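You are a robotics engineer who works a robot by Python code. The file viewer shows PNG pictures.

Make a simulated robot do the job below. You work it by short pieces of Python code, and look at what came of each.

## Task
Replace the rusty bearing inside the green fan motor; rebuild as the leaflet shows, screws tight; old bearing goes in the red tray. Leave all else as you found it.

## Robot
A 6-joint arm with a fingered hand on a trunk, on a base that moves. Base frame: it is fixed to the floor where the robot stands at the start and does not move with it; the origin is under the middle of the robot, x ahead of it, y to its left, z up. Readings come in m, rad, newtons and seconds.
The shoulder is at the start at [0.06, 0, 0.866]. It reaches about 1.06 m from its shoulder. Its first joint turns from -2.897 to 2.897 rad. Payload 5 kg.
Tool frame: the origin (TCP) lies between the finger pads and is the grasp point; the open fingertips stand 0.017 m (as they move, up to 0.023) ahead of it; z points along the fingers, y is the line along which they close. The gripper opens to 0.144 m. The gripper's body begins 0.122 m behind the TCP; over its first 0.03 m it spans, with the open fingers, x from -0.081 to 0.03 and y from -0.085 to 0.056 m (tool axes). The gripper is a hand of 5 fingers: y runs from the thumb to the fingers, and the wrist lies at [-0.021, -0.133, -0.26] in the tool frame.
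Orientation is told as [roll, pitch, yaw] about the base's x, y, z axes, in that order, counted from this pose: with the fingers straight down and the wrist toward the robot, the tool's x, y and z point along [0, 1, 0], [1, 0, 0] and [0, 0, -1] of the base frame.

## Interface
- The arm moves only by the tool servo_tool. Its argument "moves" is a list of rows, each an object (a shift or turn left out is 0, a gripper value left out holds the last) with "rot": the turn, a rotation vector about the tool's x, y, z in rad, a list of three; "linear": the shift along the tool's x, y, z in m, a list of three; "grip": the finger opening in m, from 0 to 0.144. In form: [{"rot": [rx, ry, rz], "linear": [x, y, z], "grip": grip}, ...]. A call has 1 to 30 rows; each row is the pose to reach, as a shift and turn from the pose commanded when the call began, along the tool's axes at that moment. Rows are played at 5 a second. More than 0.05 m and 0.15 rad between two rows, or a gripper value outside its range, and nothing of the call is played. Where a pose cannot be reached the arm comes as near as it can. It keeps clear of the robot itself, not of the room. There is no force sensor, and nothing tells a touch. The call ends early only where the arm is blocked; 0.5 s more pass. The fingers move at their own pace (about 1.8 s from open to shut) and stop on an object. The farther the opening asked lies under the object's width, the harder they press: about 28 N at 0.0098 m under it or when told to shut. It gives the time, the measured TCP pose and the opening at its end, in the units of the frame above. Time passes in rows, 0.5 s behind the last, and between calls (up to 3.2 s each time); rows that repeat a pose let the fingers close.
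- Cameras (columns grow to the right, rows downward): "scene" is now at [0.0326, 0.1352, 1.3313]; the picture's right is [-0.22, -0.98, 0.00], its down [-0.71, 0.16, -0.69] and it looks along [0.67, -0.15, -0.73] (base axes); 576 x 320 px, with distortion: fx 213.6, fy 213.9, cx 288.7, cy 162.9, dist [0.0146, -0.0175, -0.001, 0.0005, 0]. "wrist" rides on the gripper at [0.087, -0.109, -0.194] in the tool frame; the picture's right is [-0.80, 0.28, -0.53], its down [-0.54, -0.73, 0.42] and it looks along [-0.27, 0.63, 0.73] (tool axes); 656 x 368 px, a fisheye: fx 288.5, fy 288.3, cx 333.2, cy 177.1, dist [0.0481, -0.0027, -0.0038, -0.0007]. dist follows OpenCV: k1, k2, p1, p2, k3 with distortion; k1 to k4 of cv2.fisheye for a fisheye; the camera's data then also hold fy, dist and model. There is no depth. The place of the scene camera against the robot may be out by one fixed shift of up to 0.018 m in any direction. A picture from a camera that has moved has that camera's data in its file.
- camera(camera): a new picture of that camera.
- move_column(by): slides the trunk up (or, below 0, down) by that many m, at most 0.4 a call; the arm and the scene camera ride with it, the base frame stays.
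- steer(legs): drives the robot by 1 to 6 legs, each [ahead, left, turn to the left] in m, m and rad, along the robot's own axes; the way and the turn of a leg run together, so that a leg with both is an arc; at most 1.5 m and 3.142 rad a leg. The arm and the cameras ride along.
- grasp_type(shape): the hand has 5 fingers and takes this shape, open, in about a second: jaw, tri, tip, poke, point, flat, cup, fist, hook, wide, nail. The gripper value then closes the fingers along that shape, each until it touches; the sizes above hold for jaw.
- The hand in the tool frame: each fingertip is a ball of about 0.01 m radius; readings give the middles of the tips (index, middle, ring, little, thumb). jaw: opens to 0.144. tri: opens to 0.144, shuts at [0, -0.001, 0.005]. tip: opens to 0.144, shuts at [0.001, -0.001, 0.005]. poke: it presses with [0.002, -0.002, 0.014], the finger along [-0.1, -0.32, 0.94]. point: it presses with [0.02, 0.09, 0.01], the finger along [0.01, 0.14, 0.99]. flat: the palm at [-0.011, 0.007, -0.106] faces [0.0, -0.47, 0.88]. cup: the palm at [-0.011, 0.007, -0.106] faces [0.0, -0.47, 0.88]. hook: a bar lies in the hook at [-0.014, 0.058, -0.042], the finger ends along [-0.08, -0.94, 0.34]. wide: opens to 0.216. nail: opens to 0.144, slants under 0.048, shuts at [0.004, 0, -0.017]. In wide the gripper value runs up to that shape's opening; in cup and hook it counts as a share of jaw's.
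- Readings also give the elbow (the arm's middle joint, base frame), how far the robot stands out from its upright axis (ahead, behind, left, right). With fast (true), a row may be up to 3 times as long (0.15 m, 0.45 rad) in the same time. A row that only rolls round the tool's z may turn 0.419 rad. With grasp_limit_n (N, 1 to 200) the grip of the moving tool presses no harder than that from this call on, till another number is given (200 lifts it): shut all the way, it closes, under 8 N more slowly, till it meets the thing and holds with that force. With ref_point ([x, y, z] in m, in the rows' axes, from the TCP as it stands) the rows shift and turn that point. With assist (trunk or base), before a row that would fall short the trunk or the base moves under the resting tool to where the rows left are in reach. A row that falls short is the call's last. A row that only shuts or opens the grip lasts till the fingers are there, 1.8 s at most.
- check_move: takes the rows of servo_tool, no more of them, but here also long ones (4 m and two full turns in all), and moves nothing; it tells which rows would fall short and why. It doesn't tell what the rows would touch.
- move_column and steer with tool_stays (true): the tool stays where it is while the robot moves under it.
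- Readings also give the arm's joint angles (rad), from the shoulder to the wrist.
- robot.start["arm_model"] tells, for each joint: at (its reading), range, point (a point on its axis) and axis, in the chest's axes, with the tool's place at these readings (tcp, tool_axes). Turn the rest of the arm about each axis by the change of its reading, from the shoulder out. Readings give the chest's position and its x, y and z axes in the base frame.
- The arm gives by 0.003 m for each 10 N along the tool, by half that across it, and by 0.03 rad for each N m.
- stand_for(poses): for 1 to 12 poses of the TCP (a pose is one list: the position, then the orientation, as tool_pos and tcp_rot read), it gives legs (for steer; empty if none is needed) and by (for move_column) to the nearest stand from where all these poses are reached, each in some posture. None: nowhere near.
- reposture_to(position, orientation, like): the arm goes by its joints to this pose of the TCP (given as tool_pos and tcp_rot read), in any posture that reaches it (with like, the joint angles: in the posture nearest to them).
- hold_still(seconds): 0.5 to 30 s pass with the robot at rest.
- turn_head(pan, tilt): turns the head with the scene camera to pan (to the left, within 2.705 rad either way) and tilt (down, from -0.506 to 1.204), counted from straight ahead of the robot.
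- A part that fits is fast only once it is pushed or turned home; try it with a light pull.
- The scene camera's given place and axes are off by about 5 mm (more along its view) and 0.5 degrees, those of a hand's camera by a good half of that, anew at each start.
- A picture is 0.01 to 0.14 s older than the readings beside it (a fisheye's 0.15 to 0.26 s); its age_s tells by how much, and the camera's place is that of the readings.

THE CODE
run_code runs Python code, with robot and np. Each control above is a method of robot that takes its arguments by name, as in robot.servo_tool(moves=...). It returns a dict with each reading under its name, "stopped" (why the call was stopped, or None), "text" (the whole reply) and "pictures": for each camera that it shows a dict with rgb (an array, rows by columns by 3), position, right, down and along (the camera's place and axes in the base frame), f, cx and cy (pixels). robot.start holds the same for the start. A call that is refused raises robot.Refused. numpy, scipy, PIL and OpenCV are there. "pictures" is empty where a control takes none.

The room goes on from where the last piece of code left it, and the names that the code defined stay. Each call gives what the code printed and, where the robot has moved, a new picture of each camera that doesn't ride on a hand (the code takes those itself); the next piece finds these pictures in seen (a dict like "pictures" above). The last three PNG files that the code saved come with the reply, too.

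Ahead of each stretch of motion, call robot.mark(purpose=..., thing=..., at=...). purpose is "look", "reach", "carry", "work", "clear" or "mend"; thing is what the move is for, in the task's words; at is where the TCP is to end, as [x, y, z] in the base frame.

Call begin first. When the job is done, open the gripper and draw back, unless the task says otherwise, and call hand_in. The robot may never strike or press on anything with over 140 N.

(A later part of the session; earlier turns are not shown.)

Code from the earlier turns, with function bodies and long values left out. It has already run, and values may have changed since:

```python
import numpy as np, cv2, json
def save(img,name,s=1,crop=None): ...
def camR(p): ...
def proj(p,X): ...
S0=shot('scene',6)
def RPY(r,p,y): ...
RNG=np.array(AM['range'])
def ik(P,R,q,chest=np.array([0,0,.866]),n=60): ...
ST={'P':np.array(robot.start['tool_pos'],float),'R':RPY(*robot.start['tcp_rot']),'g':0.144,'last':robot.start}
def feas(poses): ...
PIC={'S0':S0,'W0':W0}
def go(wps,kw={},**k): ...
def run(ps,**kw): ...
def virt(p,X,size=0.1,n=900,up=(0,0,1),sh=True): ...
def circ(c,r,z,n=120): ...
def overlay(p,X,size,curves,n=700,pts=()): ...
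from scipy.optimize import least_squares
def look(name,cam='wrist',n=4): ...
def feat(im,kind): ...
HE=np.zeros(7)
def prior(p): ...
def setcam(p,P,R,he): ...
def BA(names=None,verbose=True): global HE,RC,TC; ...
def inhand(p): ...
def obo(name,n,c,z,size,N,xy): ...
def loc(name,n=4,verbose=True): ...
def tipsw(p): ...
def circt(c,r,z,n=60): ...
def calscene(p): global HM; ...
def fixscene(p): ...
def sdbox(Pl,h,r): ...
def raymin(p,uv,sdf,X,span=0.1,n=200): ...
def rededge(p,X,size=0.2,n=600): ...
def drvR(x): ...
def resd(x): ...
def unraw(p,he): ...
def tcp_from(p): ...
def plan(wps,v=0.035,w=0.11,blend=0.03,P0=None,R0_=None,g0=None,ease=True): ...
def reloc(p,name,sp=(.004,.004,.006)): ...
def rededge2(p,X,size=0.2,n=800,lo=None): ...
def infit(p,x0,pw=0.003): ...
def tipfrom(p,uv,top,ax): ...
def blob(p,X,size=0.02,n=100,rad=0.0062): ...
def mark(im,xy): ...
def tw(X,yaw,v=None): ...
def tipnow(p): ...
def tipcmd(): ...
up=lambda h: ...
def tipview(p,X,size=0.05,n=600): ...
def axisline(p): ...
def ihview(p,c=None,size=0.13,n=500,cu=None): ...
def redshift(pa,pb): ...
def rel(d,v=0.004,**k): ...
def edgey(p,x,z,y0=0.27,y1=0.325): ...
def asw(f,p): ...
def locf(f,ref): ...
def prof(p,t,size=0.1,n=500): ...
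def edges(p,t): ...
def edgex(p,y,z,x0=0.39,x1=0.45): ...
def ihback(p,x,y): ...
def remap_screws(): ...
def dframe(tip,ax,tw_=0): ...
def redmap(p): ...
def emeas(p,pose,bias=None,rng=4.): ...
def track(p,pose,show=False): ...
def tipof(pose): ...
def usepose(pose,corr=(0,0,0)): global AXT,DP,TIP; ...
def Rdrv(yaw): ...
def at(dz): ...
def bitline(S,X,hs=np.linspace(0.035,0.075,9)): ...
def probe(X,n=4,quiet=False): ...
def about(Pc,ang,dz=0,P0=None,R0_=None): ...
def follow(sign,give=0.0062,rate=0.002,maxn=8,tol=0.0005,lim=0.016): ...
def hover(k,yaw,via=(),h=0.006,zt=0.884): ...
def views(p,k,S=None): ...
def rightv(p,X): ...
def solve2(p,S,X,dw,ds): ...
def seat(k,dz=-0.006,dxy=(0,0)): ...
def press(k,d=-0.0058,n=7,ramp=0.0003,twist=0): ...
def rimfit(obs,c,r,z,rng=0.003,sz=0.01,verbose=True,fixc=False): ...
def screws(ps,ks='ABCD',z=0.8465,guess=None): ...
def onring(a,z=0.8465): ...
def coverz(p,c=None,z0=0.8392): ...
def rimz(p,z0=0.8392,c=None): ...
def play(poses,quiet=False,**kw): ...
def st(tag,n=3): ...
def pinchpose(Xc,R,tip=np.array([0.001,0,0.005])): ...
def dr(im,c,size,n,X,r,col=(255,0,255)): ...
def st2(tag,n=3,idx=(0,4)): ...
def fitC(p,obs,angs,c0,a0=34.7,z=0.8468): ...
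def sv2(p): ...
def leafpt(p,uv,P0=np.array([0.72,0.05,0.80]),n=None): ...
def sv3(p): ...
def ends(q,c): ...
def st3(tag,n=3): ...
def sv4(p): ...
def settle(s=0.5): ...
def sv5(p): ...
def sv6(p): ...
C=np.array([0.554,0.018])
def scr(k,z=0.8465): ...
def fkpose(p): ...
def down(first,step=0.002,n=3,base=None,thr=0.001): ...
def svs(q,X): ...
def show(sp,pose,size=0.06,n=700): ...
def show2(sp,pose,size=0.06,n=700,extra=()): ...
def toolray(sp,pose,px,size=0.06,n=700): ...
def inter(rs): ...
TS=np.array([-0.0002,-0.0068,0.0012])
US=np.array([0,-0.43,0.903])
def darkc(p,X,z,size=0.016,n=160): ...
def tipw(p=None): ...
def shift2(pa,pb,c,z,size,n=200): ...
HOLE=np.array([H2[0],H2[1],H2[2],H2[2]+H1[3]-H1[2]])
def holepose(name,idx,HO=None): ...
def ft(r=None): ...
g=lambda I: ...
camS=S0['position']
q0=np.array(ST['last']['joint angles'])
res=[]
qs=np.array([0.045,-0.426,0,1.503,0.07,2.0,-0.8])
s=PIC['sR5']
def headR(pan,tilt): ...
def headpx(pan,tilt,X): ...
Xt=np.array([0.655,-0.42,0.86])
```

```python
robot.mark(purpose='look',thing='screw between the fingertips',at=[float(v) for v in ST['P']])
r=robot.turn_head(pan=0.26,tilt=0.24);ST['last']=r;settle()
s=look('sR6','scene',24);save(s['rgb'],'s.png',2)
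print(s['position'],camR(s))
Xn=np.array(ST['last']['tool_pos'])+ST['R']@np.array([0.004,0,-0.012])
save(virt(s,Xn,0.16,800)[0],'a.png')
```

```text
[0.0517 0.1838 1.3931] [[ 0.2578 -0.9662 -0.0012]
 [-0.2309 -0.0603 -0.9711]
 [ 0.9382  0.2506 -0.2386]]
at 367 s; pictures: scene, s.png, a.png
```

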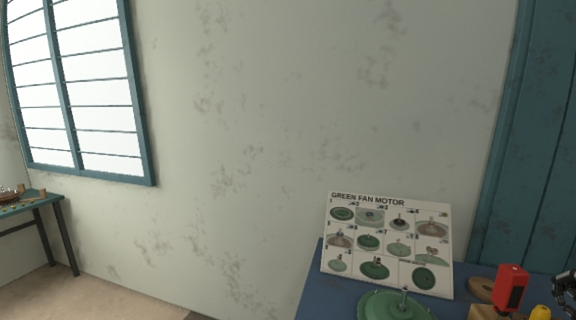

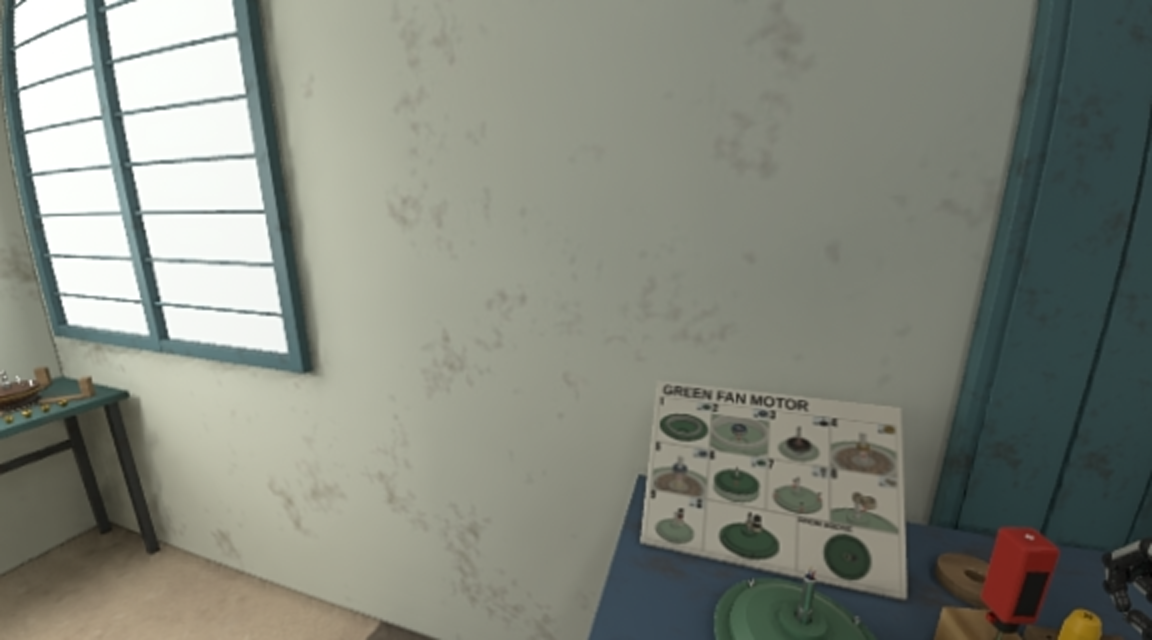

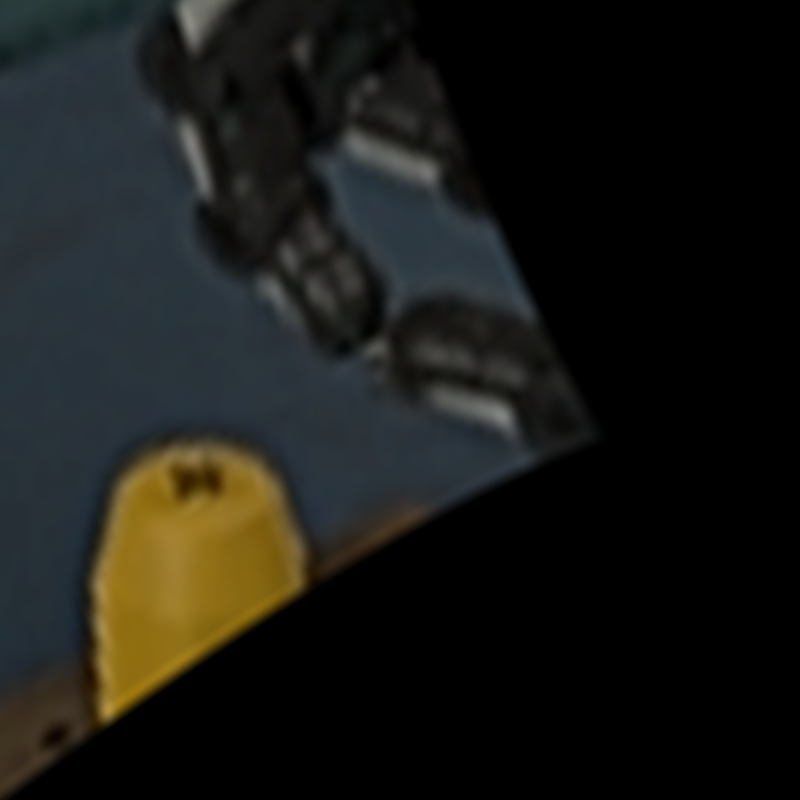

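```python
s=look('sR6','scene',60)
Rt=RPY(*ST['last']['tcp_rot']);Pn=np.array(ST['last']['tool_pos'])
print(Rt.T@(Xn-s['position'])/np.linalg.norm(Xn-s['position']))
im,back,fwd=virt(s,Xn+np.array([0,0.003,0.005]),0.08,800)
im2,_,_=virt(s,Xn+np.array([0,0.003,0.005]),0.08,800,sh=False)
gg=lambda I:np.clip((I.astype(float)-10)*2.4,0,255).astype(np.uint8)
im=np.ascontiguousarray(gg(im))
for t in np.array(ST['last']['fingertips'])[[0,4]]:
    q=fwd(Pn+Rt@t)[0];cv2.circle(im,(int(q[0]),int(q[1])),100,(255,0,255),1)
for t in (TS,TS-0.012*US):
    q=fwd(Pn+Rt@t)[0];cv2.drawMarker(im,(int(q[0]),int(q[1])),(0,255,255),0,14)
save(np.hstack([im,gg(im2)]),'a.png')
```

```text
[-0.76    0.1616  0.6295]
at 367 s; pictures: a.png
```

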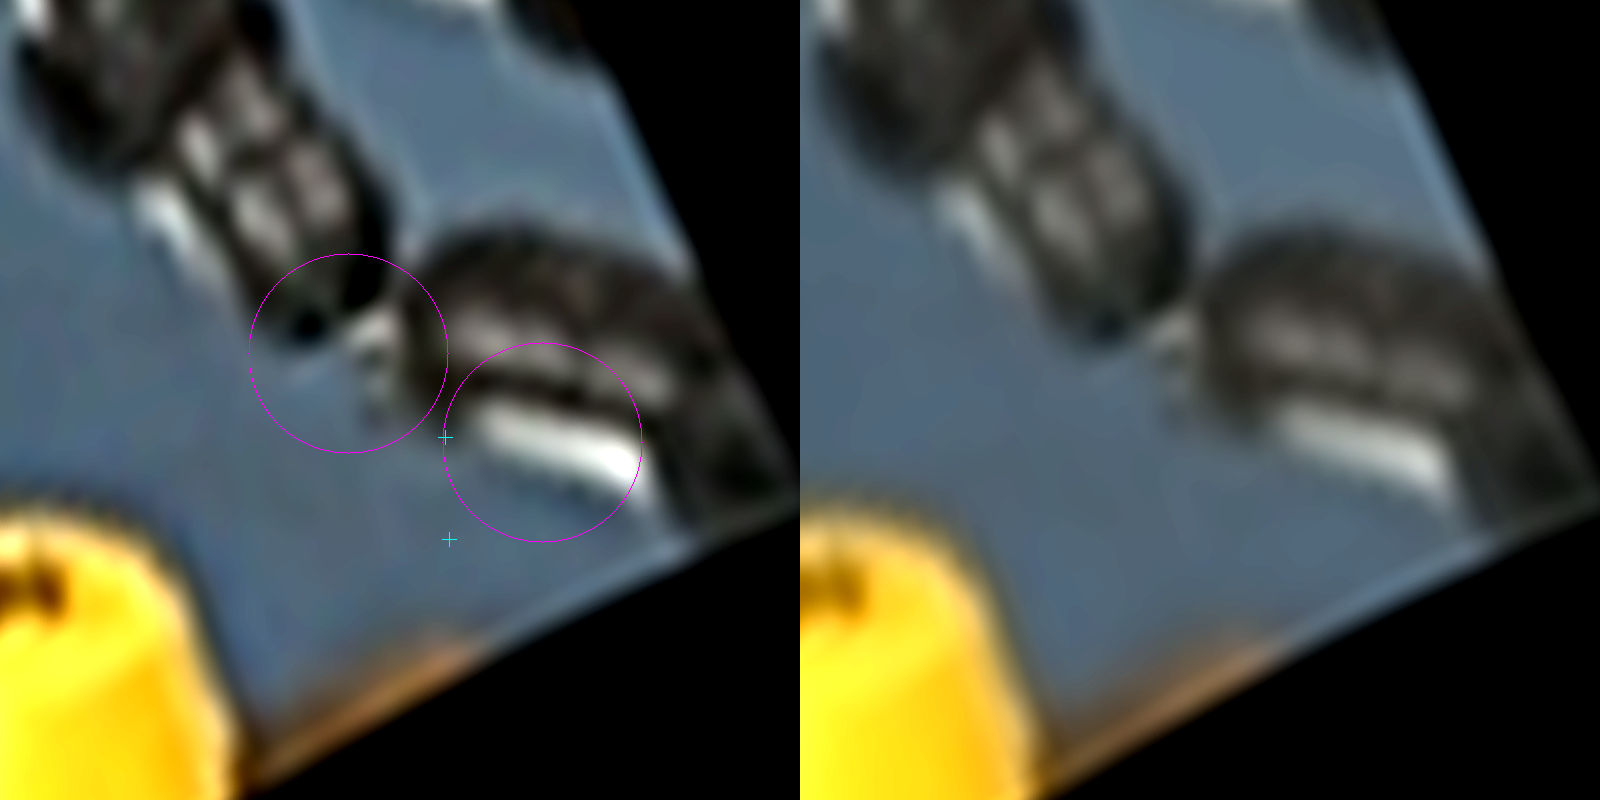

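```python
def headcam(pan,tilt):
    b,c=0.113,0.022;rho=b*np.cos(tilt)+c*np.sin(tilt)
    q=dict(s);q['position']=np.array([-0.059+rho*np.cos(pan),0.155+rho*np.sin(pan),1.398-b*np.sin(tilt)+c*np.cos(tilt)]);q['right'],q['down'],q['along']=headR(pan,tilt);return q
print(headcam(-0.22,0.813)['position'],headcam(0.26,0.24)['position'])
def aimhead(X,tgt):
    best=None
    az=np.arctan2(X[1]-0.15,X[0]-0.03)
    sol=least_squares(lambda v:(proj(headcam(*v),X)[0]-tgt),[az+(tgt[0]-288)/300,0.5],bounds=([-2.7,-0.5],[2.7,1.2]))
    q=headcam(*sol.x);return sol.x,np.round(proj(q,X)[0]),q['position']
for P in [(0.22,0.24,1.27),(0.22,0.18,1.27),(0.24,0.14,1.27)]:
    P=np.array(P)
    for tgt in [(60,270),(515,270),(60,55)]:
        v,px,cp=aimhead(P,tgt);d=np.linalg.norm(P-cp);print(P,tgt,v,px,cp,round(d,3))
        for R in [(0.2,0,1.7),(0.3,0,1.3),(0.3,0.35,0.5),(0.3,0.2,0.3)]:
            Rm=RPY(*R);q,e,sv=ik(P,Rm,qs);print('    ',R,np.round(Rm.T@(P-cp)/d,2),np.round(q,2),e<1e-4,round(sv,3))
```

```text
[0.0324 0.1346 1.331 ] [0.0521 0.1846 1.3925]
[0.22 0.24 1.27] (60, 270) [-0.312  0.283] [ 60. 270.] [0.0501 0.1198 1.3876] 0.239
     (0.2, 0, 1.7) [-0.85  0.41  0.33] [-1.07  0.12  0.    0.28 -2.86  2.86 -3.  ] False 0.02
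     (0.3, 0, 1.3) [-0.67  0.67  0.31] [-0.37 -0.26  0.    1.13 -0.27  2.52 -1.43] True 0.071
     (0.3, 0.35, 0.5) [0.05 0.98 0.19] [-0.67 -0.22  0.    0.98 -0.96  2.71 -0.72] True 0.04
     (0.3, 0.2, 0.3) [0.16 0.91 0.38] [-0.84 -0.37  0.    1.13 -0.91  2.36 -0.23] True 0.066
[0.22 0.24 1.27] (515, 270) [1.1532 0.2178] [515. 270.] [-0.0123  0.2602  1.3951] 0.265
     (0.2, 0, 1.7) [-0.94 -0.19  0.29] [-1.07  0.12  0.    0.28 -2.86  2.86 -3.  ] False 0.02
     (0.3, 0, 1.3) [-0.97  0.16  0.2 ] [-0.37 -0.26  0.    1.13 -0.27  2.52 -1.43] True 0.071
     (0.3, 0.35, 0.5) [-0.52  0.85  0.04] [-0.67 -0.22  0.    0.98 -0.96  2.71 -0.72] True 0.04
     (0.3, 0.2, 0.3) [-0.41  0.89  0.19] [-0.84 -0.37  0.    1.13 -0.91  2.36 -0.23] True 0.066
[0.22 0.24 1.27] (60, 55) [-0.2794  0.8388] [60. 55.] [0.0293 0.1297 1.3287] 0.228
     (0.2, 0, 1.7) [-0.93  0.37  0.07] [-1.07  0.12  0.    0.28 -2.86  2.86 -3.  ] False 0.02
     (0.3, 0, 1.3) [-0.72  0.69  0.05] [-0.37 -0.26  0.    1.13 -0.27  2.52 -1.43] True 0.071
     (0.3, 0.35, 0.5) [ 0.05  1.   -0.08] [-0.67 -0.22  0.    0.98 -0.96  2.71 -0.72] True 0.04
     (0.3, 0.2, 0.3) [0.19 0.97 0.13] [-0.84 -0.37  0.    1.13 -0.91  2.36 -0.23] True 0.066
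[0.22 0.18 1.27] (60, 270) [-0.5135  0.3064] [ 60. 270.] [0.0406 0.0988 1.3849] 0.228
     (0.2, 0, 1.7) [-0.91  0.25  0.33] [-1.06  0.06  0.    0.28 -2.86  2.86 -3.  ] False 0.02
     (0.3, 0, 1.3) [-0.78  0.55  0.29] [-0.79  0.23  0.    0.03 -2.86  2.86 -3.  ] False 0.009
     (0.3, 0.35, 0.5) [-0.11  0.98  0.15] [-0.41 -0.29  0.    1.03 -1.09  2.86 -1.14] False 0.03
     (0.3, 0.2, 0.3) [0.01 0.94 0.34] [-0.52 -0.45  0.    1.18 -0.8   2.45 -0.52] True 0.066
[0.22 0.18 1.27] (515, 270) [0.6857 0.3045] [515. 270.] [0.0295 0.2274 1.3851] 0.228
     (0.2, 0, 1.7) [-0.89 -0.31  0.34] [-1.06  0.06  0.    0.28 -2.86  2.86 -3.  ] False 0.02
     (0.3, 0, 1.3) [-0.97  0.02  0.23] [-0.79  0.23  0.    0.03 -2.86  2.86 -3.  ] False 0.009
     (0.3, 0.35, 0.5) [-0.63  0.77  0.07] [-0.41 -0.29  0.    1.03 -1.09  2.86 -1.14] False 0.03
     (0.3, 0.2, 0.3) [-0.53  0.82  0.2 ] [-0.52 -0.45  0.    1.18 -0.8   2.45 -0.52] True 0.066
[0.22 0.18 1.27] (60, 55) [-0.4802  0.8507] [60. 55.] [0.0218 0.1129 1.3276] 0.217
     (0.2, 0, 1.7) [-0.98  0.19  0.07] [-1.06  0.06  0.    0.28 -2.86  2.86 -3.  ] False 0.02
     (0.3, 0, 1.3) [-0.84  0.54  0.02] [-0.79  0.23  0.    0.03 -2.86  2.86 -3.  ] False 0.009
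     (0.3, 0.35, 0.5) [-0.14  0.98 -0.12] [-0.41 -0.29  0.    1.03 -1.09  2.86 -1.14] False 0.03
     (0.3, 0.2, 0.3) [0.   1.   0.07] [-0.52 -0.45  0.    1.18 -0.8   2.45 -0.52] True 0.066
[0.24 0.14 1.27] (60, 270) [-0.6609  0.2681] [ 60. 270.] [0.0316 0.0845 1.3893] 0.246
     (0.2, 0, 1.7) [-0.95  0.11  0.3 ] [-0.93  0.07  0.    0.27 -2.86  2.86 -3.  ] False 0.02
     (0.3, 0, 1.3) [-0.86  0.44  0.24] [-0.7   0.25  0.    0.03 -2.86  2.86 -3.  ] False 0.009
     (0.3, 0.35, 0.5) [-0.25  0.96  0.09] [-0.71  0.33  0.    0.03 -2.86  2.86 -3.  ] False 0.009
     (0.3, 0.2, 0.3) [-0.12  0.95  0.28] [-0.17 -0.44  0.    1.17 -0.71  2.55 -0.84] True 0.061
[0.24 0.14 1.27] (515, 270) [0.5541 0.2663] [515. 270.] [0.0386 0.2154 1.3895] 0.246
     (0.2, 0, 1.7) [-0.85 -0.41  0.32] [-0.93  0.07  0.    0.27 -2.86  2.86 -3.  ] False 0.02
     (0.3, 0, 1.3) [-0.98 -0.08  0.21] [-0.7   0.25  0.    0.03 -2.86  2.86 -3.  ] False 0.009
     (0.3, 0.35, 0.5) [-0.71  0.7   0.05] [-0.71  0.33  0.    0.03 -2.86  2.86 -3.  ] False 0.009
     (0.3, 0.2, 0.3) [-0.61  0.77  0.17] [-0.17 -0.44  0.    1.17 -0.71  2.55 -0.84] True 0.061
[0.24 0.14 1.27] (60, 55) [-0.6289  0.8312] [60. 55.] [0.0157 0.1006 1.3293] 0.235
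     (0.2, 0, 1.7) [-1.    0.04  0.06] [-0.93  0.07  0.    0.27 -2.86  2.86 -3.  ] False 0.02
     (0.3, 0, 1.3) [-0.91  0.42 -0.02] [-0.7   0.25  0.    0.03 -2.86  2.86 -3.  ] False 0.009
     (0.3, 0.35, 0.5) [-0.27  0.95 -0.17] [-0.71  0.33  0.    0.03 -2.86  2.86 -3.  ] False 0.009
     (0.3, 0.2, 0.3) [-0.13  0.99  0.02] [-0.17 -0.44  0.    1.17 -0.71  2.55 -0.84] True 0.061
at 367 s; pictures: none, as the robot has not moved
```

```python
Pl=np.array([0.225,0.245,1.25]);Rl=RPY(0.3,0.15,0.35)
wps=[((0.62,-0.40,1.07),RPY(0.05,-0.35,0.3)),((0.46,-0.05,1.19),RPY(0.2,-0.15,0.35)),((0.32,0.20,1.24),RPY(0.3,0.05,0.35)),(Pl,Rl,None,0.025)]
ps=plan(wps,v=0.04,blend=0.08);print(len(ps),feas(ps))
q=np.array(ST['last']['joint angles']);m=1
for P,R,_ in ps: q=ik(P,R,q)[0];m=min(m,q[1])
print(m,proj(S0,Pl))
assert m>-0.39
robot.mark(purpose='look',thing='screw between the fingertips',at=[float(v) for v in Pl])
r=robot.turn_head(pan=-0.22,tilt=0.813);ST['last']=r
r=run(ps);settle();print(ft())
def handview(name,size=0.06,n=800,nf=24):
    s=fixscene(look(name,'scene',nf));r=ST['last'];pose=(np.array(r['tool_pos']),RPY(*r['tcp_rot']),np.array(r['fingertips']));s['hp']=pose
    print('view dir',pose[1].T@(pose[0]-s['position'])/np.linalg.norm(pose[0]-s['position']))
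    return show2(s,pose,size,n)[0]
save(handview('sL1'),'a.png')
```

```text
29 (np.float64(9.109503042664705e-06), np.float64(0.07363940945396644), np.float64(0.16278946366970382), array([-0.842 , -0.4362,  0.    ,  1.2651, -0.7809,  2.1749, -0.1576]))
-0.43988438944758806 [[107.8385  68.0256]]
Traceback (most recent call last):
  File "code193", line 7, in <module>
    assert m>-0.39
           ^^^^^^^
AssertionError
at 367 s; pictures: none, as the robot has not moved
```

```python
for P in [(0.22,0.28,1.26),(0.24,0.29,1.27),(0.23,0.27,1.28),(0.25,0.30,1.28)]:
    P=np.array(P);print(P,np.round(proj(S0,P)),round(np.linalg.norm(P-camS),3))
    for R in [(0.3,0.2,0.45),(0.3,0.25,0.55),(0.2,0,1.7),(0.1,-0.1,1.9),(0.1,-0.2,2.0)]:
        Rm=RPY(*R);q,e,sv=ik(P,Rm,qs);print('    ',R,np.round(Rm.T@(P-camS)/np.linalg.norm(P-camS),2),np.round(q,2),e<1e-4,round(sv,3))
```

```text
[0.22 0.28 1.26] [[49. 63.]] 0.25
     (0.3, 0.2, 0.45) [0.14 0.98 0.11] [-0.89 -0.31  0.    1.13 -0.79  2.27 -0.24] True 0.071
     (0.3, 0.25, 0.55) [0.06 1.   0.03] [-0.82 -0.25  0.    1.07 -0.76  2.37 -0.42] True 0.065
     (0.2, 0, 1.7) [-0.89  0.46  0.08] [-0.56 -0.11  0.    1.   -0.36  2.64 -1.77] True 0.056
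     (0.1, -0.1, 1.9) [-0.95  0.25  0.19] [-0.52 -0.13  0.    1.05 -0.25  2.63 -2.  ] True 0.061
     (0.1, -0.2, 2.0) [-0.97  0.13  0.19] [-0.45 -0.13  0.    1.11 -0.16  2.69 -2.15] True 0.059
[0.24 0.29 1.27] [[40. 42.]] 0.269
     (0.3, 0.2, 0.45) [0.15 0.99 0.05] [-0.84 -0.23  0.    1.03 -0.79  2.3  -0.3 ] True 0.064
     (0.3, 0.25, 0.55) [ 0.07  1.   -0.03] [-0.78 -0.17  0.    0.96 -0.78  2.42 -0.48] True 0.056
     (0.2, 0, 1.7) [-0.89  0.45  0.03] [-0.56 -0.01  0.    0.86 -0.43  2.73 -1.82] True 0.042
     (0.1, -0.1, 1.9) [-0.96  0.25  0.13] [-0.51 -0.04  0.    0.92 -0.3   2.7  -2.03] True 0.049
     (0.1, -0.2, 2.0) [-0.98  0.13  0.14] [-0.45 -0.04  0.    0.98 -0.2   2.74 -2.17] True 0.051
[0.23 0.27 1.28] [[51. 29.]] 0.248
     (0.3, 0.2, 0.45) [0.11 0.99 0.02] [-0.82 -0.26  0.    1.01 -0.83  2.38 -0.37] True 0.06
     (0.3, 0.25, 0.55) [ 0.03  1.   -0.06] [-0.75 -0.19  0.    0.94 -0.83  2.51 -0.56] True 0.051
     (0.2, 0, 1.7) [-0.91  0.41 -0.  ] [-0.52 -0.04  0.    0.85 -0.56  2.86 -1.97] False 0.03
     (0.1, -0.1, 1.9) [-0.97  0.21  0.1 ] [-0.47 -0.06  0.    0.91 -0.41  2.86 -2.16] True 0.034
     (0.1, -0.2, 2.0) [-0.99  0.09  0.1 ] [-0.41 -0.07  0.    0.97 -0.34  2.86 -2.33] False 0.036
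[0.25 0.3  1.28] [[26. 26.]] 0.281
     (0.3, 0.2, 0.45) [0.17 0.99 0.01] [-0.84 -0.17  0.    0.93 -0.83  2.36 -0.33] True 0.056
     (0.3, 0.25, 0.55) [ 0.09  0.99 -0.07] [-0.78 -0.1   0.    0.85 -0.83  2.49 -0.53] True 0.046
     (0.2, 0, 1.7) [-0.89  0.46 -0.02] [-0.57  0.07  0.    0.73 -0.52  2.85 -1.88] True 0.027
     (0.1, -0.1, 1.9) [-0.96  0.26  0.09] [-0.52  0.04  0.    0.8  -0.35  2.77 -2.05] True 0.038
     (0.1, -0.2, 2.0) [-0.98  0.15  0.09] [-0.46  0.03  0.    0.87 -0.23  2.79 -2.16] True 0.043
at 367 s; pictures: none, as the robot has not moved
```

```python
Pl=np.array([0.22,0.28,1.26]);Rl=RPY(0.3,0.22,0.5)
wps=[((0.62,-0.40,1.07),RPY(0.05,-0.35,0.3)),((0.48,-0.05,1.19),RPY(0.2,-0.15,0.4)),((0.34,0.23,1.24),RPY(0.3,0.1,0.5)),(Pl,Rl,None,0.025)]
ps=plan(wps,v=0.04,blend=0.08);print(len(ps),feas(ps))
def minq2(ps):
    q=np.array(ST['last']['joint angles']);m=1
    for P,R,_ in ps: q=ik(P,R,q)[0];m=min(m,q[1])
    return m
print(minq2(ps));assert minq2(ps)>-0.39
robot.mark(purpose='look',thing='screw between the fingertips',at=[float(v) for v in Pl])
r=robot.turn_head(pan=-0.22,tilt=0.813);ST['last']=r
r=run(ps);settle();print(ft())
def handview(name,size=0.06,n=800,nf=24):
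    s=fixscene(look(name,'scene',nf));r=ST['last'];pose=(np.array(r['tool_pos']),RPY(*r['tcp_rot']),np.array(r['fingertips']));s['hp']=pose
    print('view dir',pose[1].T@(pose[0]-s['position'])/np.linalg.norm(pose[0]-s['position']))
    return show2(s,pose,size,n)[0]
a=handview('sL1')
r=go([(Pl,RPY(0.1,-0.1,1.9))],w=0.13);settle();print(ft())
b=handview('sL2');save(np.hstack([a,b]),'a.png')
```

```text
31 (np.float64(9.980083988430991e-06), np.float64(0.06901568692309563), np.float64(0.13689092494367894), array([-0.8509, -0.2884,  0.    ,  1.1065, -0.7634,  2.3029, -0.3227]))
-0.3122823600454485
t 374.9 pos [0.2198, 0.2765, 1.2605] rot [0.304, 0.219, 0.498] w 0.0018 | err mm [-1.5 -2.9  0.7] mrad [ 3.  2. -3.] stopped None
t 375.4 pos [0.2191, 0.2797, 1.2618] rot [0.302, 0.217, 0.498] w 0.0018 | err mm [-0.9 -0.3  1.8] mrad [ 3. -2. -2.] stopped None
[[4.9, 10.0, -15.8], [3.2, -11.5, -18.9]]
view dir [0.1027 0.992  0.0738]
t 379.3 pos [0.2197, 0.2781, 1.2617] rot [0.102, -0.103, 1.903] w 0.0018 | err mm [-0.3 -1.9  1.7] mrad [2. 3. 3.] stopped None
[[4.9, 10.0, -15.8], [3.2, -11.5, -18.9]]
view dir [-0.9521  0.2432  0.1855]
at 380 s; pictures: scene, a.png
```

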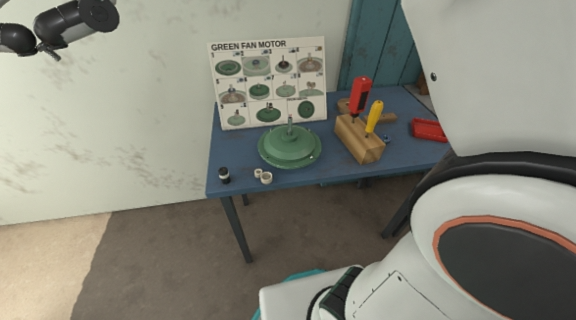

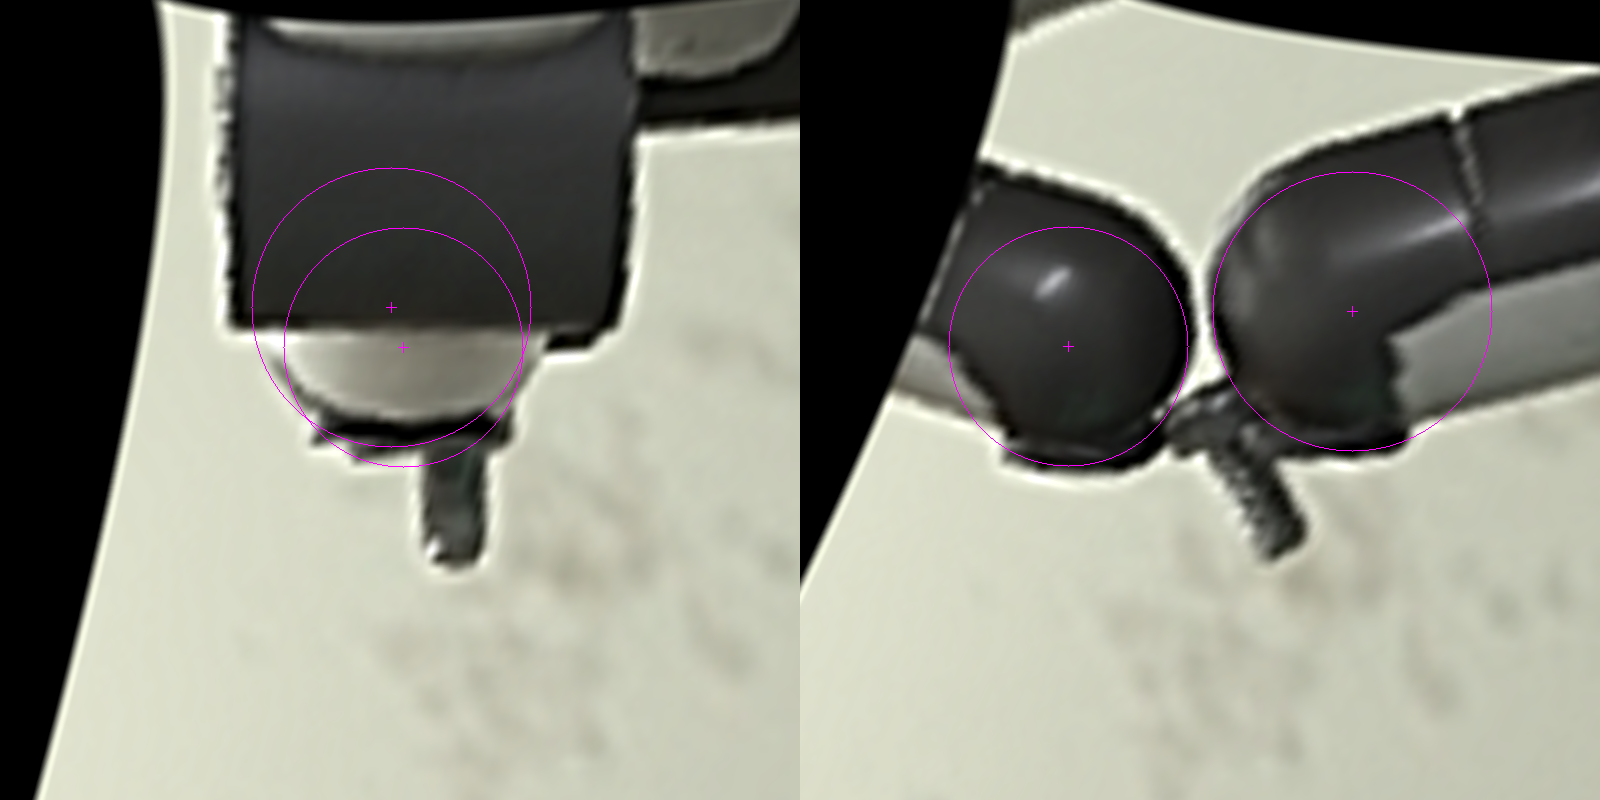

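```python
sa,sb=PIC['sL1'],PIC['sL2']
def tr2(pa,pb,oa=(15,-8),ob=(-3,-10)):
    return inter([toolray(sa,sa['hp'],(pa[0]-oa[0],pa[1]-oa[1]),0.06,800),toolray(sb,sb['hp'],(pb[0]-ob[0],pb[1]-ob[1]),0.06,800)])
t=tr2((455,562),(488,546));m=tr2((452,455),(435,455));print(t,m,(t[0]-m[0])/np.linalg.norm(t[0]-m[0]))
a=show2(sa,sa['hp'],0.035,800)[0];b=show2(sb,sb['hp'],0.035,800)[0]
gg=lambda I:np.clip((I/255.)**0.6*290-20,0,255).astype(np.uint8)
save(gg(np.hstack([a,b])),'a.png')
```

```text
(array([ 0.0003, -0.0062,  0.0003]), [np.float64(1.286065214703391e-05), np.float64(1.2860652147044514e-05)]) (array([ 0.001 , -0.0022, -0.007 ]), [np.float64(0.0003515671579455475), np.float64(0.00035156715794555134)]) [-0.0848 -0.4785  0.874 ]
at 380 s; pictures: a.png
```

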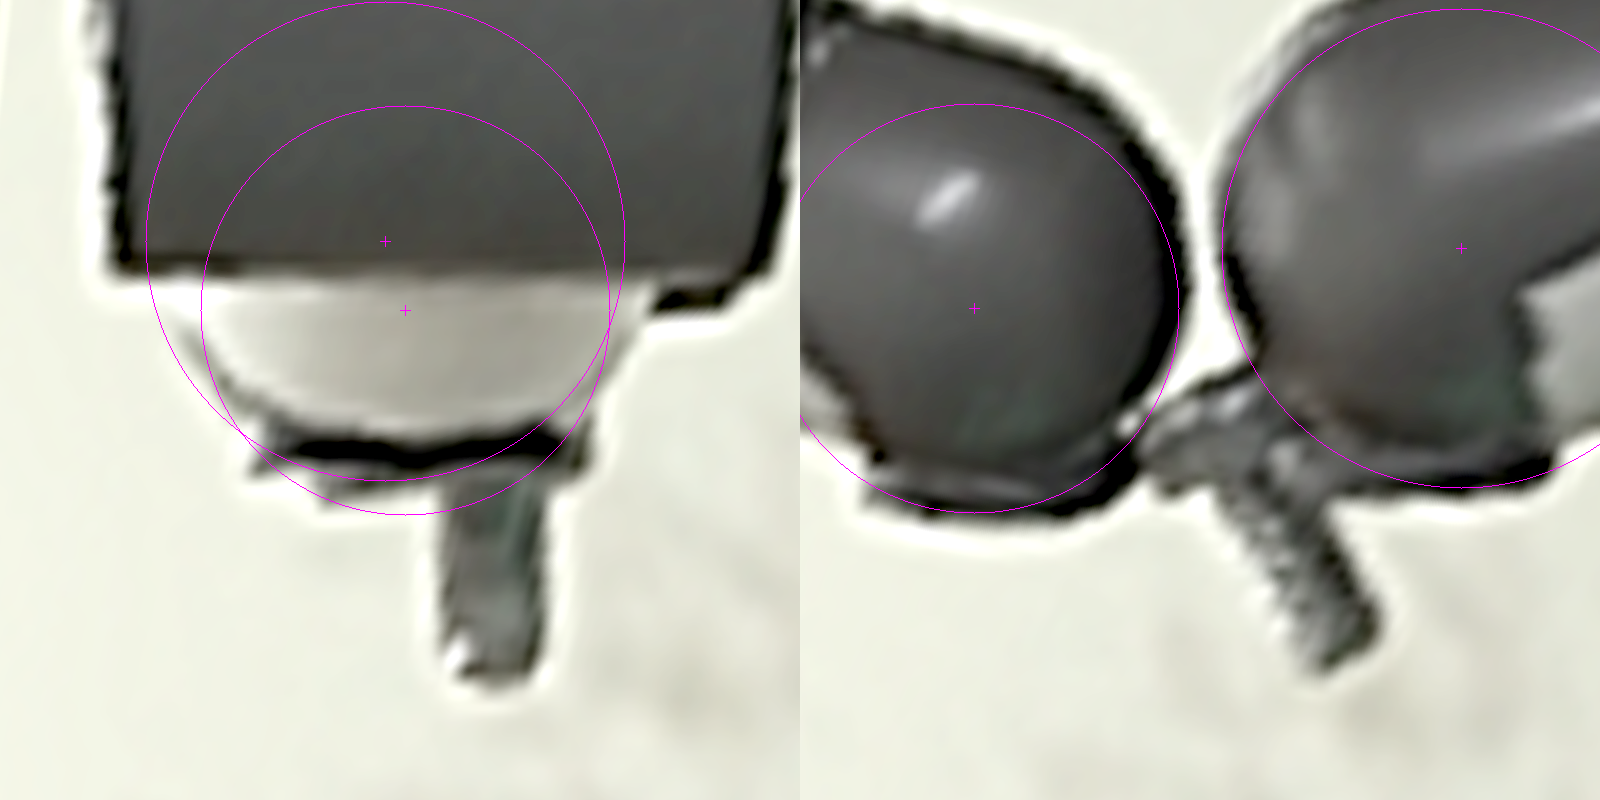

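```python
TS=np.array([0.0003,-0.0062,0.0003]);US=np.array([-0.05,-0.48,0.875]);US/=np.linalg.norm(US)
def wv(p,size=0.05,n=800,pts=(),tp=()):
    P,Rt=p['pose'];X=P+Rt@np.array([0.004,-0.002,-0.014])
    im,back,fwd=virt(p,X,size,n);im=np.ascontiguousarray(g(im));d0=np.linalg.norm(X-p['position'])
    for t,rr in zip(p['tips'][[0,4]],(0.0094,0.0105)):
        W=P+Rt@t;q=fwd(W)[0];k=d0/np.linalg.norm(W-p['position']);cv2.circle(im,(int(q[0]),int(q[1])),int(rr*k/size*n),(255,0,255),1);cv2.drawMarker(im,(int(q[0]),int(q[1])),(255,0,255),0,10)
    for t in tp: q=fwd(P+Rt@t)[0];cv2.drawMarker(im,(int(q[0]),int(q[1])),(0,255,255),0,14)
    for W in pts: q=fwd(W)[0];cv2.drawMarker(im,(int(q[0]),int(q[1])),(255,255,0),1,14)
    return im
pw=fkpose(look('L2w',n=12))
save(np.hstack([wv(PIC['R4'],pts=HOLE[2:],tp=[TS]),wv(pw,tp=[TS])]),'a.png');print(HE)
```

```text
[ 0.001   0.0028  0.0017 -0.0037 -0.0013  0.0005 -0.0004]
at 380 s; pictures: a.png
```

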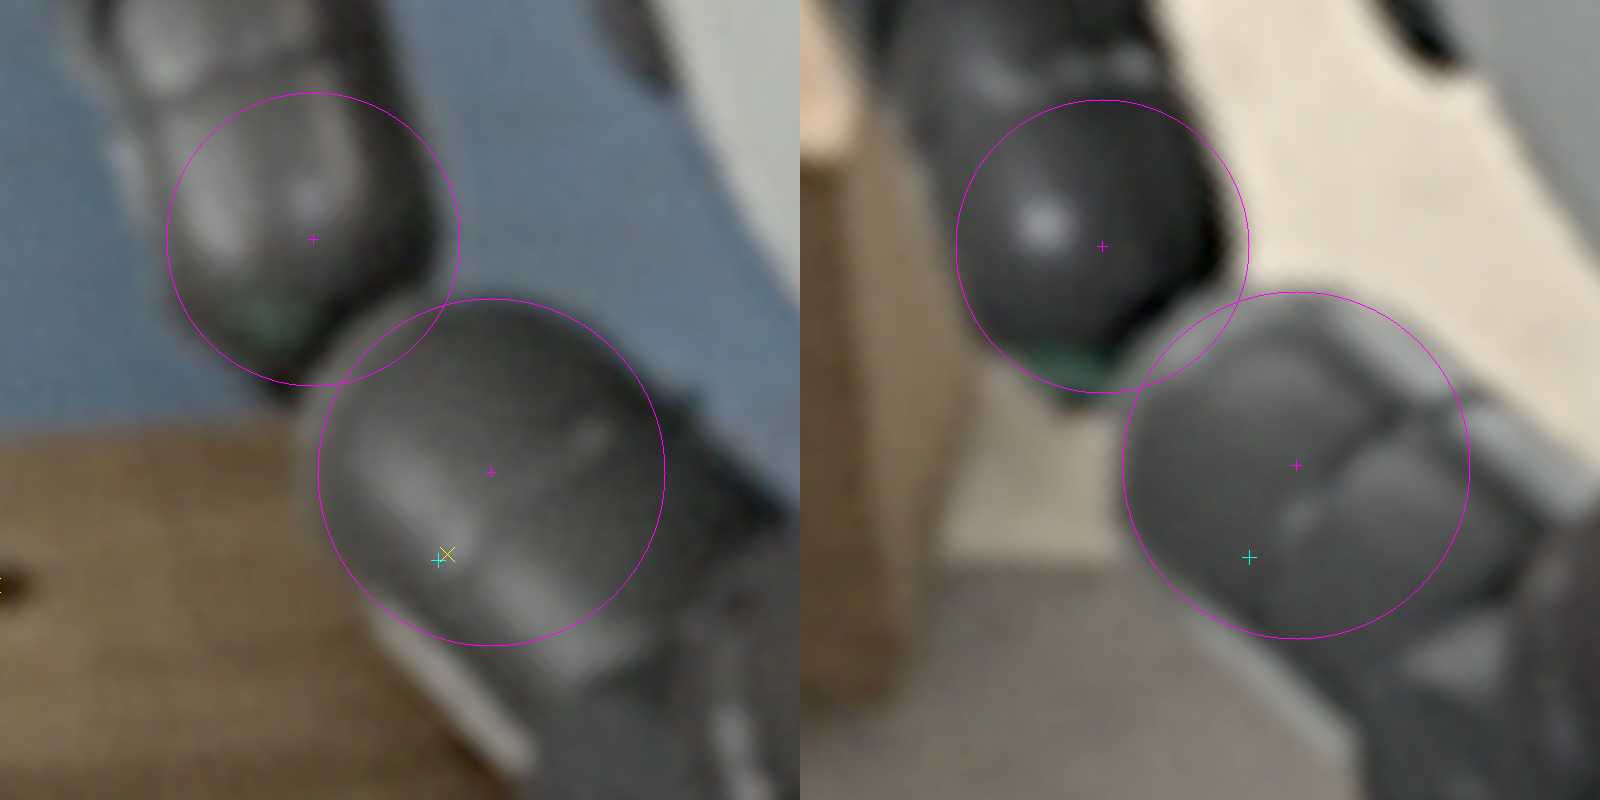

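```python
WOFF=np.array([0.0002,0.001,-0.0005]);TSW=TS+WOFF
Rk=RPY(0.04,-0.40,0.30)
Pk=HOLE[3]+up(0.006)-Rk@TSW-np.array([-0.0002,-0.0008,0.002])
wps=[((0.34,0.23,1.23),RPY(0.2,-0.1,1.3)),((0.49,-0.05,1.18),RPY(0.15,-0.25,0.7)),((0.62,-0.40,1.06),RPY(0.05,-0.38,0.3)),(Pk+up(0.05),Rk),(Pk,Rk,None,0.015)]
ps=plan(wps,v=0.04,blend=0.08);print(len(ps),feas(ps),minq2(ps));assert minq2(ps)>-0.39
robot.mark(purpose='carry',thing='screw (to the screw rack)',at=[float(v) for v in Pk-up(0.009)])
r=run(ps);settle();print(ft())
def tipoff(p,H,T=None):
    T=TSW if T is None else T
    t=p['pose'][0]+p['pose'][1]@T;d=(t-H)*1000;print('tip-hole mm',np.round(d,2),ft());return t-H
p=holepose('R7',[0,1,2]);d=tipoff(p,HOLE[3])
save(wv(p,0.08,pts=HOLE[1:],tp=[TSW]),'a.png')
```

```text
34 (np.float64(9.895765400351365e-06), np.float64(0.06430837726330105), np.float64(0.11240745972724647), array([ 0.925 ,  0.6686,  0.    ,  1.252 ,  0.7602,  1.3439, -2.077 ])) -0.1972383477806139
t 386.9 pos [0.6571, -0.4199, 0.8693] rot [0.043, -0.402, 0.302] w 0.0017 | err mm [ 2.9  0.9 -0.2] mrad [ 3. -1.  3.] stopped None
t 388.0 pos [0.6554, -0.4216, 0.8285] rot [0.045, -0.403, 0.302] w 0.0017 | err mm [ 0.7 -0.5 -0.1] mrad [ 5. -2.  4.] stopped None
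[[5.0, 9.5, -15.9], [3.2, -11.5, -18.9]]
tip-hole mm [ 1.01 -0.23  4.45] [[5.0, 9.5, -15.9], [3.2, -11.5, -18.9]]
at 389 s; pictures: scene, a.png
```

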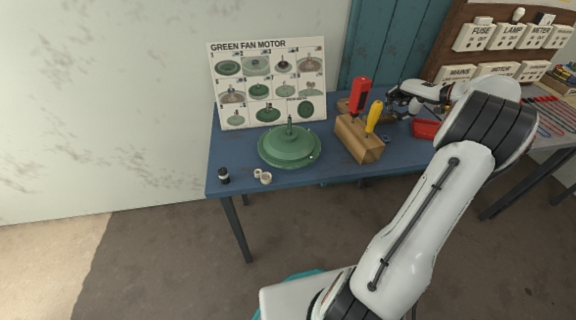

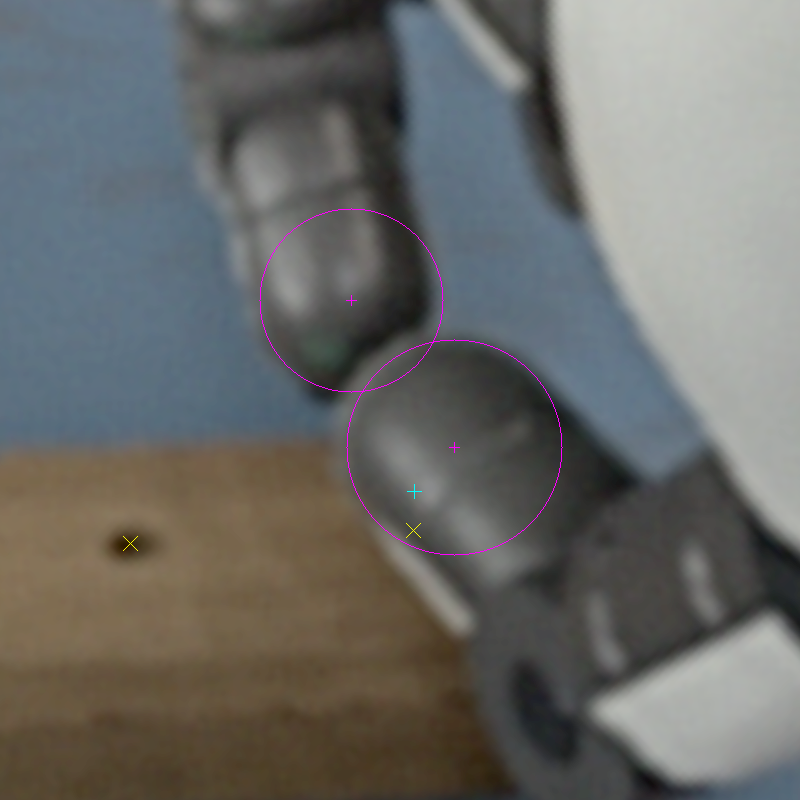

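```python
A=look('tmp',n=16)['rgb'];B=PIC['L2w']['rgb'];Cc=PIC['R5']['rgb'];D=PIC['R3']['rgb']
x0,y0,x1,y1=315,195,365,260
ims=[cv2.resize(g(I[y0:y1,x0:x1].astype(float)),None,fx=8,fy=8,interpolation=cv2.INTER_CUBIC) for I in (D,Cc,B,A)]
im=np.ascontiguousarray(np.hstack(ims))
for y in range(0,520,40): cv2.line(im,(0,y),(1600,y),(255,0,255),1)
save(im,'a.png')
def reg(I,J,box):
    x0,y0,x1,y1=box;a=I.astype(np.float32).mean(2);b=J.astype(np.float32).mean(2)
    m=np.zeros(a.shape,np.uint8);m[y0:y1,x0:x1]=255
    W=np.array([[1,0,x0],[0,1,y0]],np.float32)
    cc,W=cv2.findTransformECC(np.ascontiguousarray(a[y0:y1,x0:x1]),b,W,cv2.MOTION_TRANSLATION,(3,100,1e-6),None,1)
    return np.round(W[:,2]-[x0,y0],2),round(cc,3)
for nm,I in (('R3',D),('R5',Cc)):
    print(nm,'index',reg(I,A,(324,200,354,228)),'thumb',reg(I,A,(324,234,354,262)))
```

```text
R3 index (array([-0.12,  0.25]), 0.986) thumb (array([ 0.47, -0.64]), 0.987)
R5 index (array([-0.25,  0.38]), 0.989) thumb (array([ 0.18, -0.02]), 0.99)
at 389 s; pictures: a.png
```

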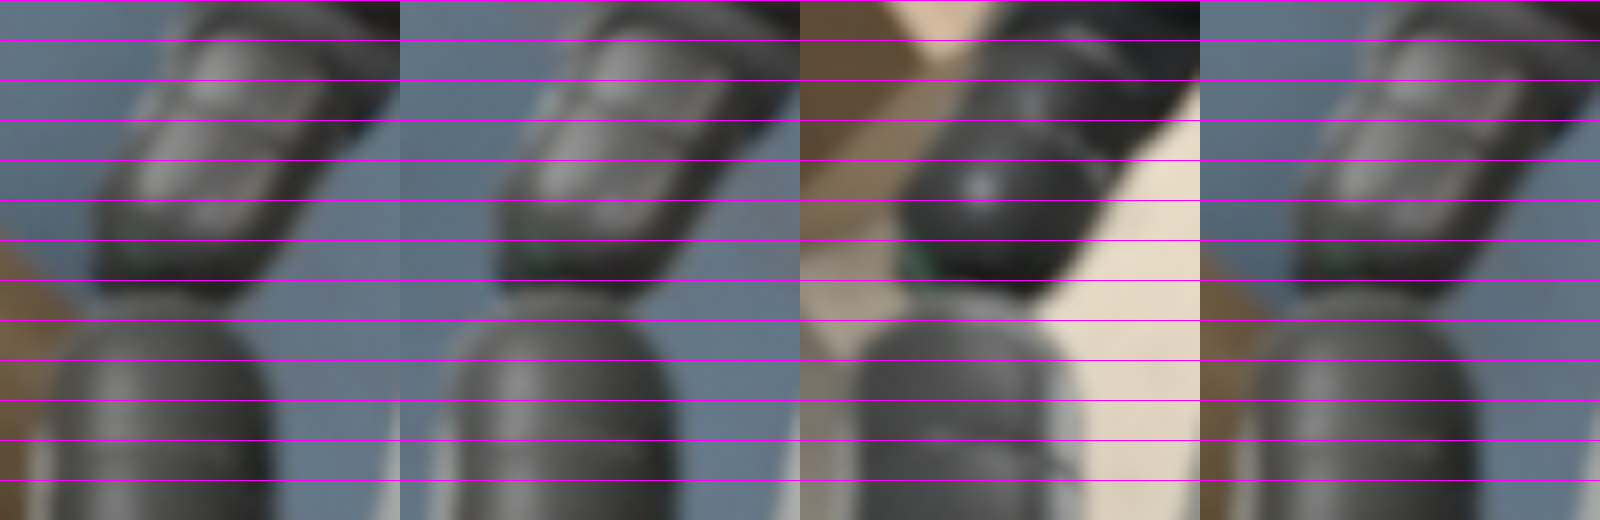

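```python
r=rel((-0.0006,0.0003,-0.003),v=0.003);settle();p=holepose('R8',[0,1,2]);d=tipoff(p,HOLE[3])
```

```text
t 389.4 pos [0.6548, -0.4218, 0.8265] rot [0.042, -0.402, 0.302] w 0.0016 | err mm [ 0.7 -1.   0.9] mrad [ 2. -1.  3.] stopped None
tip-hole mm [-0.22 -0.47  2.48] [[5.0, 9.5, -15.9], [3.2, -11.5, -18.9]]
at 390 s; pictures: scene
```

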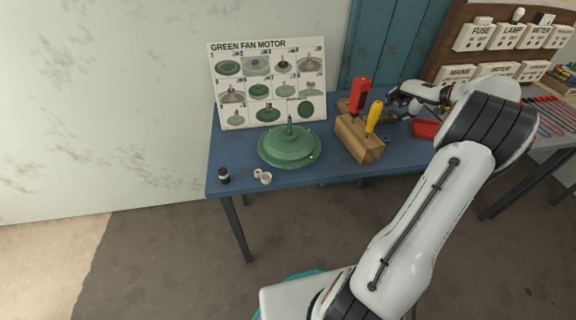

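```python
r=rel((0.0002,0.0006,-0.003),v=0.003);settle();p=holepose('R9',[0,1,2]);d=tipoff(p,HOLE[3])
```

```text
t 391.0 pos [0.6542, -0.4204, 0.8229] rot [0.044, -0.402, 0.301] w 0.0017 | err mm [-0.1 -0.2  0.3] mrad [ 4. -1.  3.] stopped None
tip-hole mm [-0.14  0.66 -1.35] [[5.0, 9.5, -15.9], [3.2, -11.5, -18.9]]
at 391 s; pictures: scene
```

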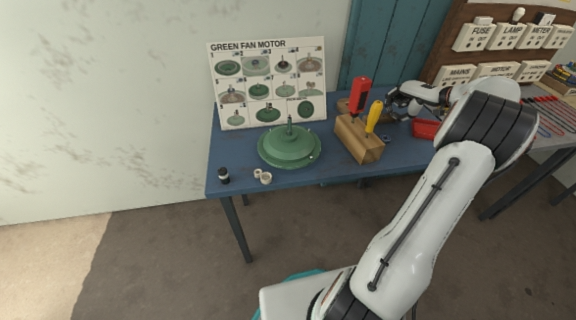

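```python
r=rel((0,-0.0002,-0.0015),v=0.003);settle();p=holepose('R10',[0,1,2]);d=tipoff(p,HOLE[3])
robot.mark(purpose='clear',thing='screw (in the screw rack)',at=[float(v) for v in ST['P']+up(0.045)])
ST['g']=0.0
r=play([(ST['P'],ST['R'],0.006),(ST['P'],ST['R'],0.012),(ST['P']+up(0.002),ST['R'],0.018)]);print(ft())
r=go([(ST['P']+up(0.015),None,0.021,0.008),(ST['P']+up(0.045),None,None,0.02)]);settle();print(ft())
p=holepose('R11',[0,1,2]);save(virt(p,HOLE[3],0.12,800)[0],'a.png')
```

```text
t 391.9 pos [0.6543, -0.4207, 0.8215] rot [0.044, -0.404, 0.302] w 0.0016 | err mm [ 0.  -0.3  0.4] mrad [ 5. -3.  4.] stopped None
tip-hole mm [ 0.3   1.02 -2.8 ] [[5.0, 9.5, -15.9], [3.2, -11.5, -18.9]]
t 394.1 pos [0.6539, -0.4208, 0.8247] rot [0.041, -0.401, 0.303] w 0.0186 | err mm [-0.4 -0.4  1.6] mrad [ 1. -1.  3.] stopped None
[[3.4, 20.8, -16.3], [4.7, -22.4, -17.4]]
t 395.8 pos [0.6554, -0.4209, 0.8687] rot [0.045, -0.401, 0.302] w 0.0201 | err mm [ 1.1 -0.5  0.6] mrad [5. 0. 4.] stopped None
[[3.4, 20.8, -16.3], [2.9, -21.3, -16.4]]
at 396 s; pictures: scene, a.png
```

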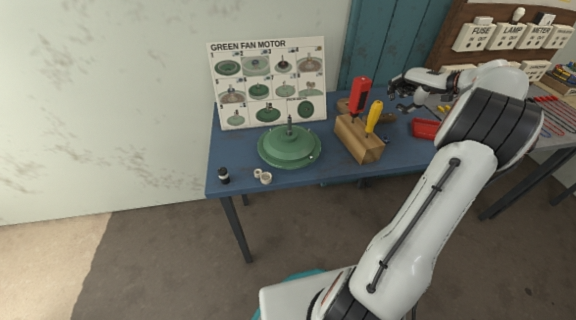

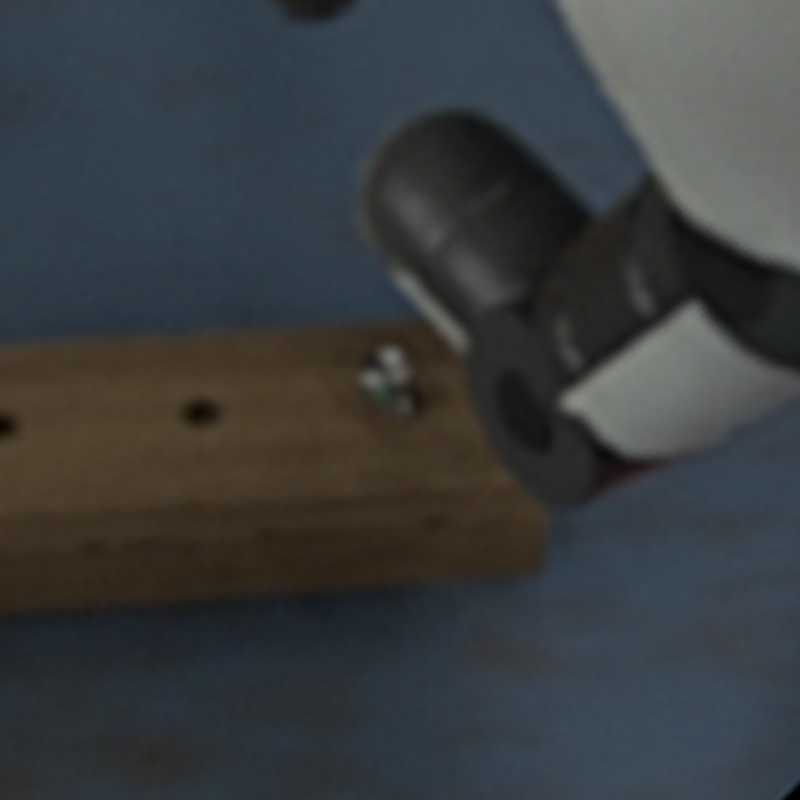

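```python
A=look('tmp',n=24);A.update({k:p[k] for k in ('position','right','down','along','f','fy')})
im=overlay(A,HOLE[3],0.04,[circ(HOLE[3][:2],0.00265,HOLE[3][2])] if False else [],800,pts=[HOLE[3],HOLE[3]+up(0.005),HOLE[3]+up(0.01)])
save(g(im),'a.png'); print(p['position'])
```

```text
[ 0.4654 -0.3968  1.0071]
at 396 s; pictures: a.png
```

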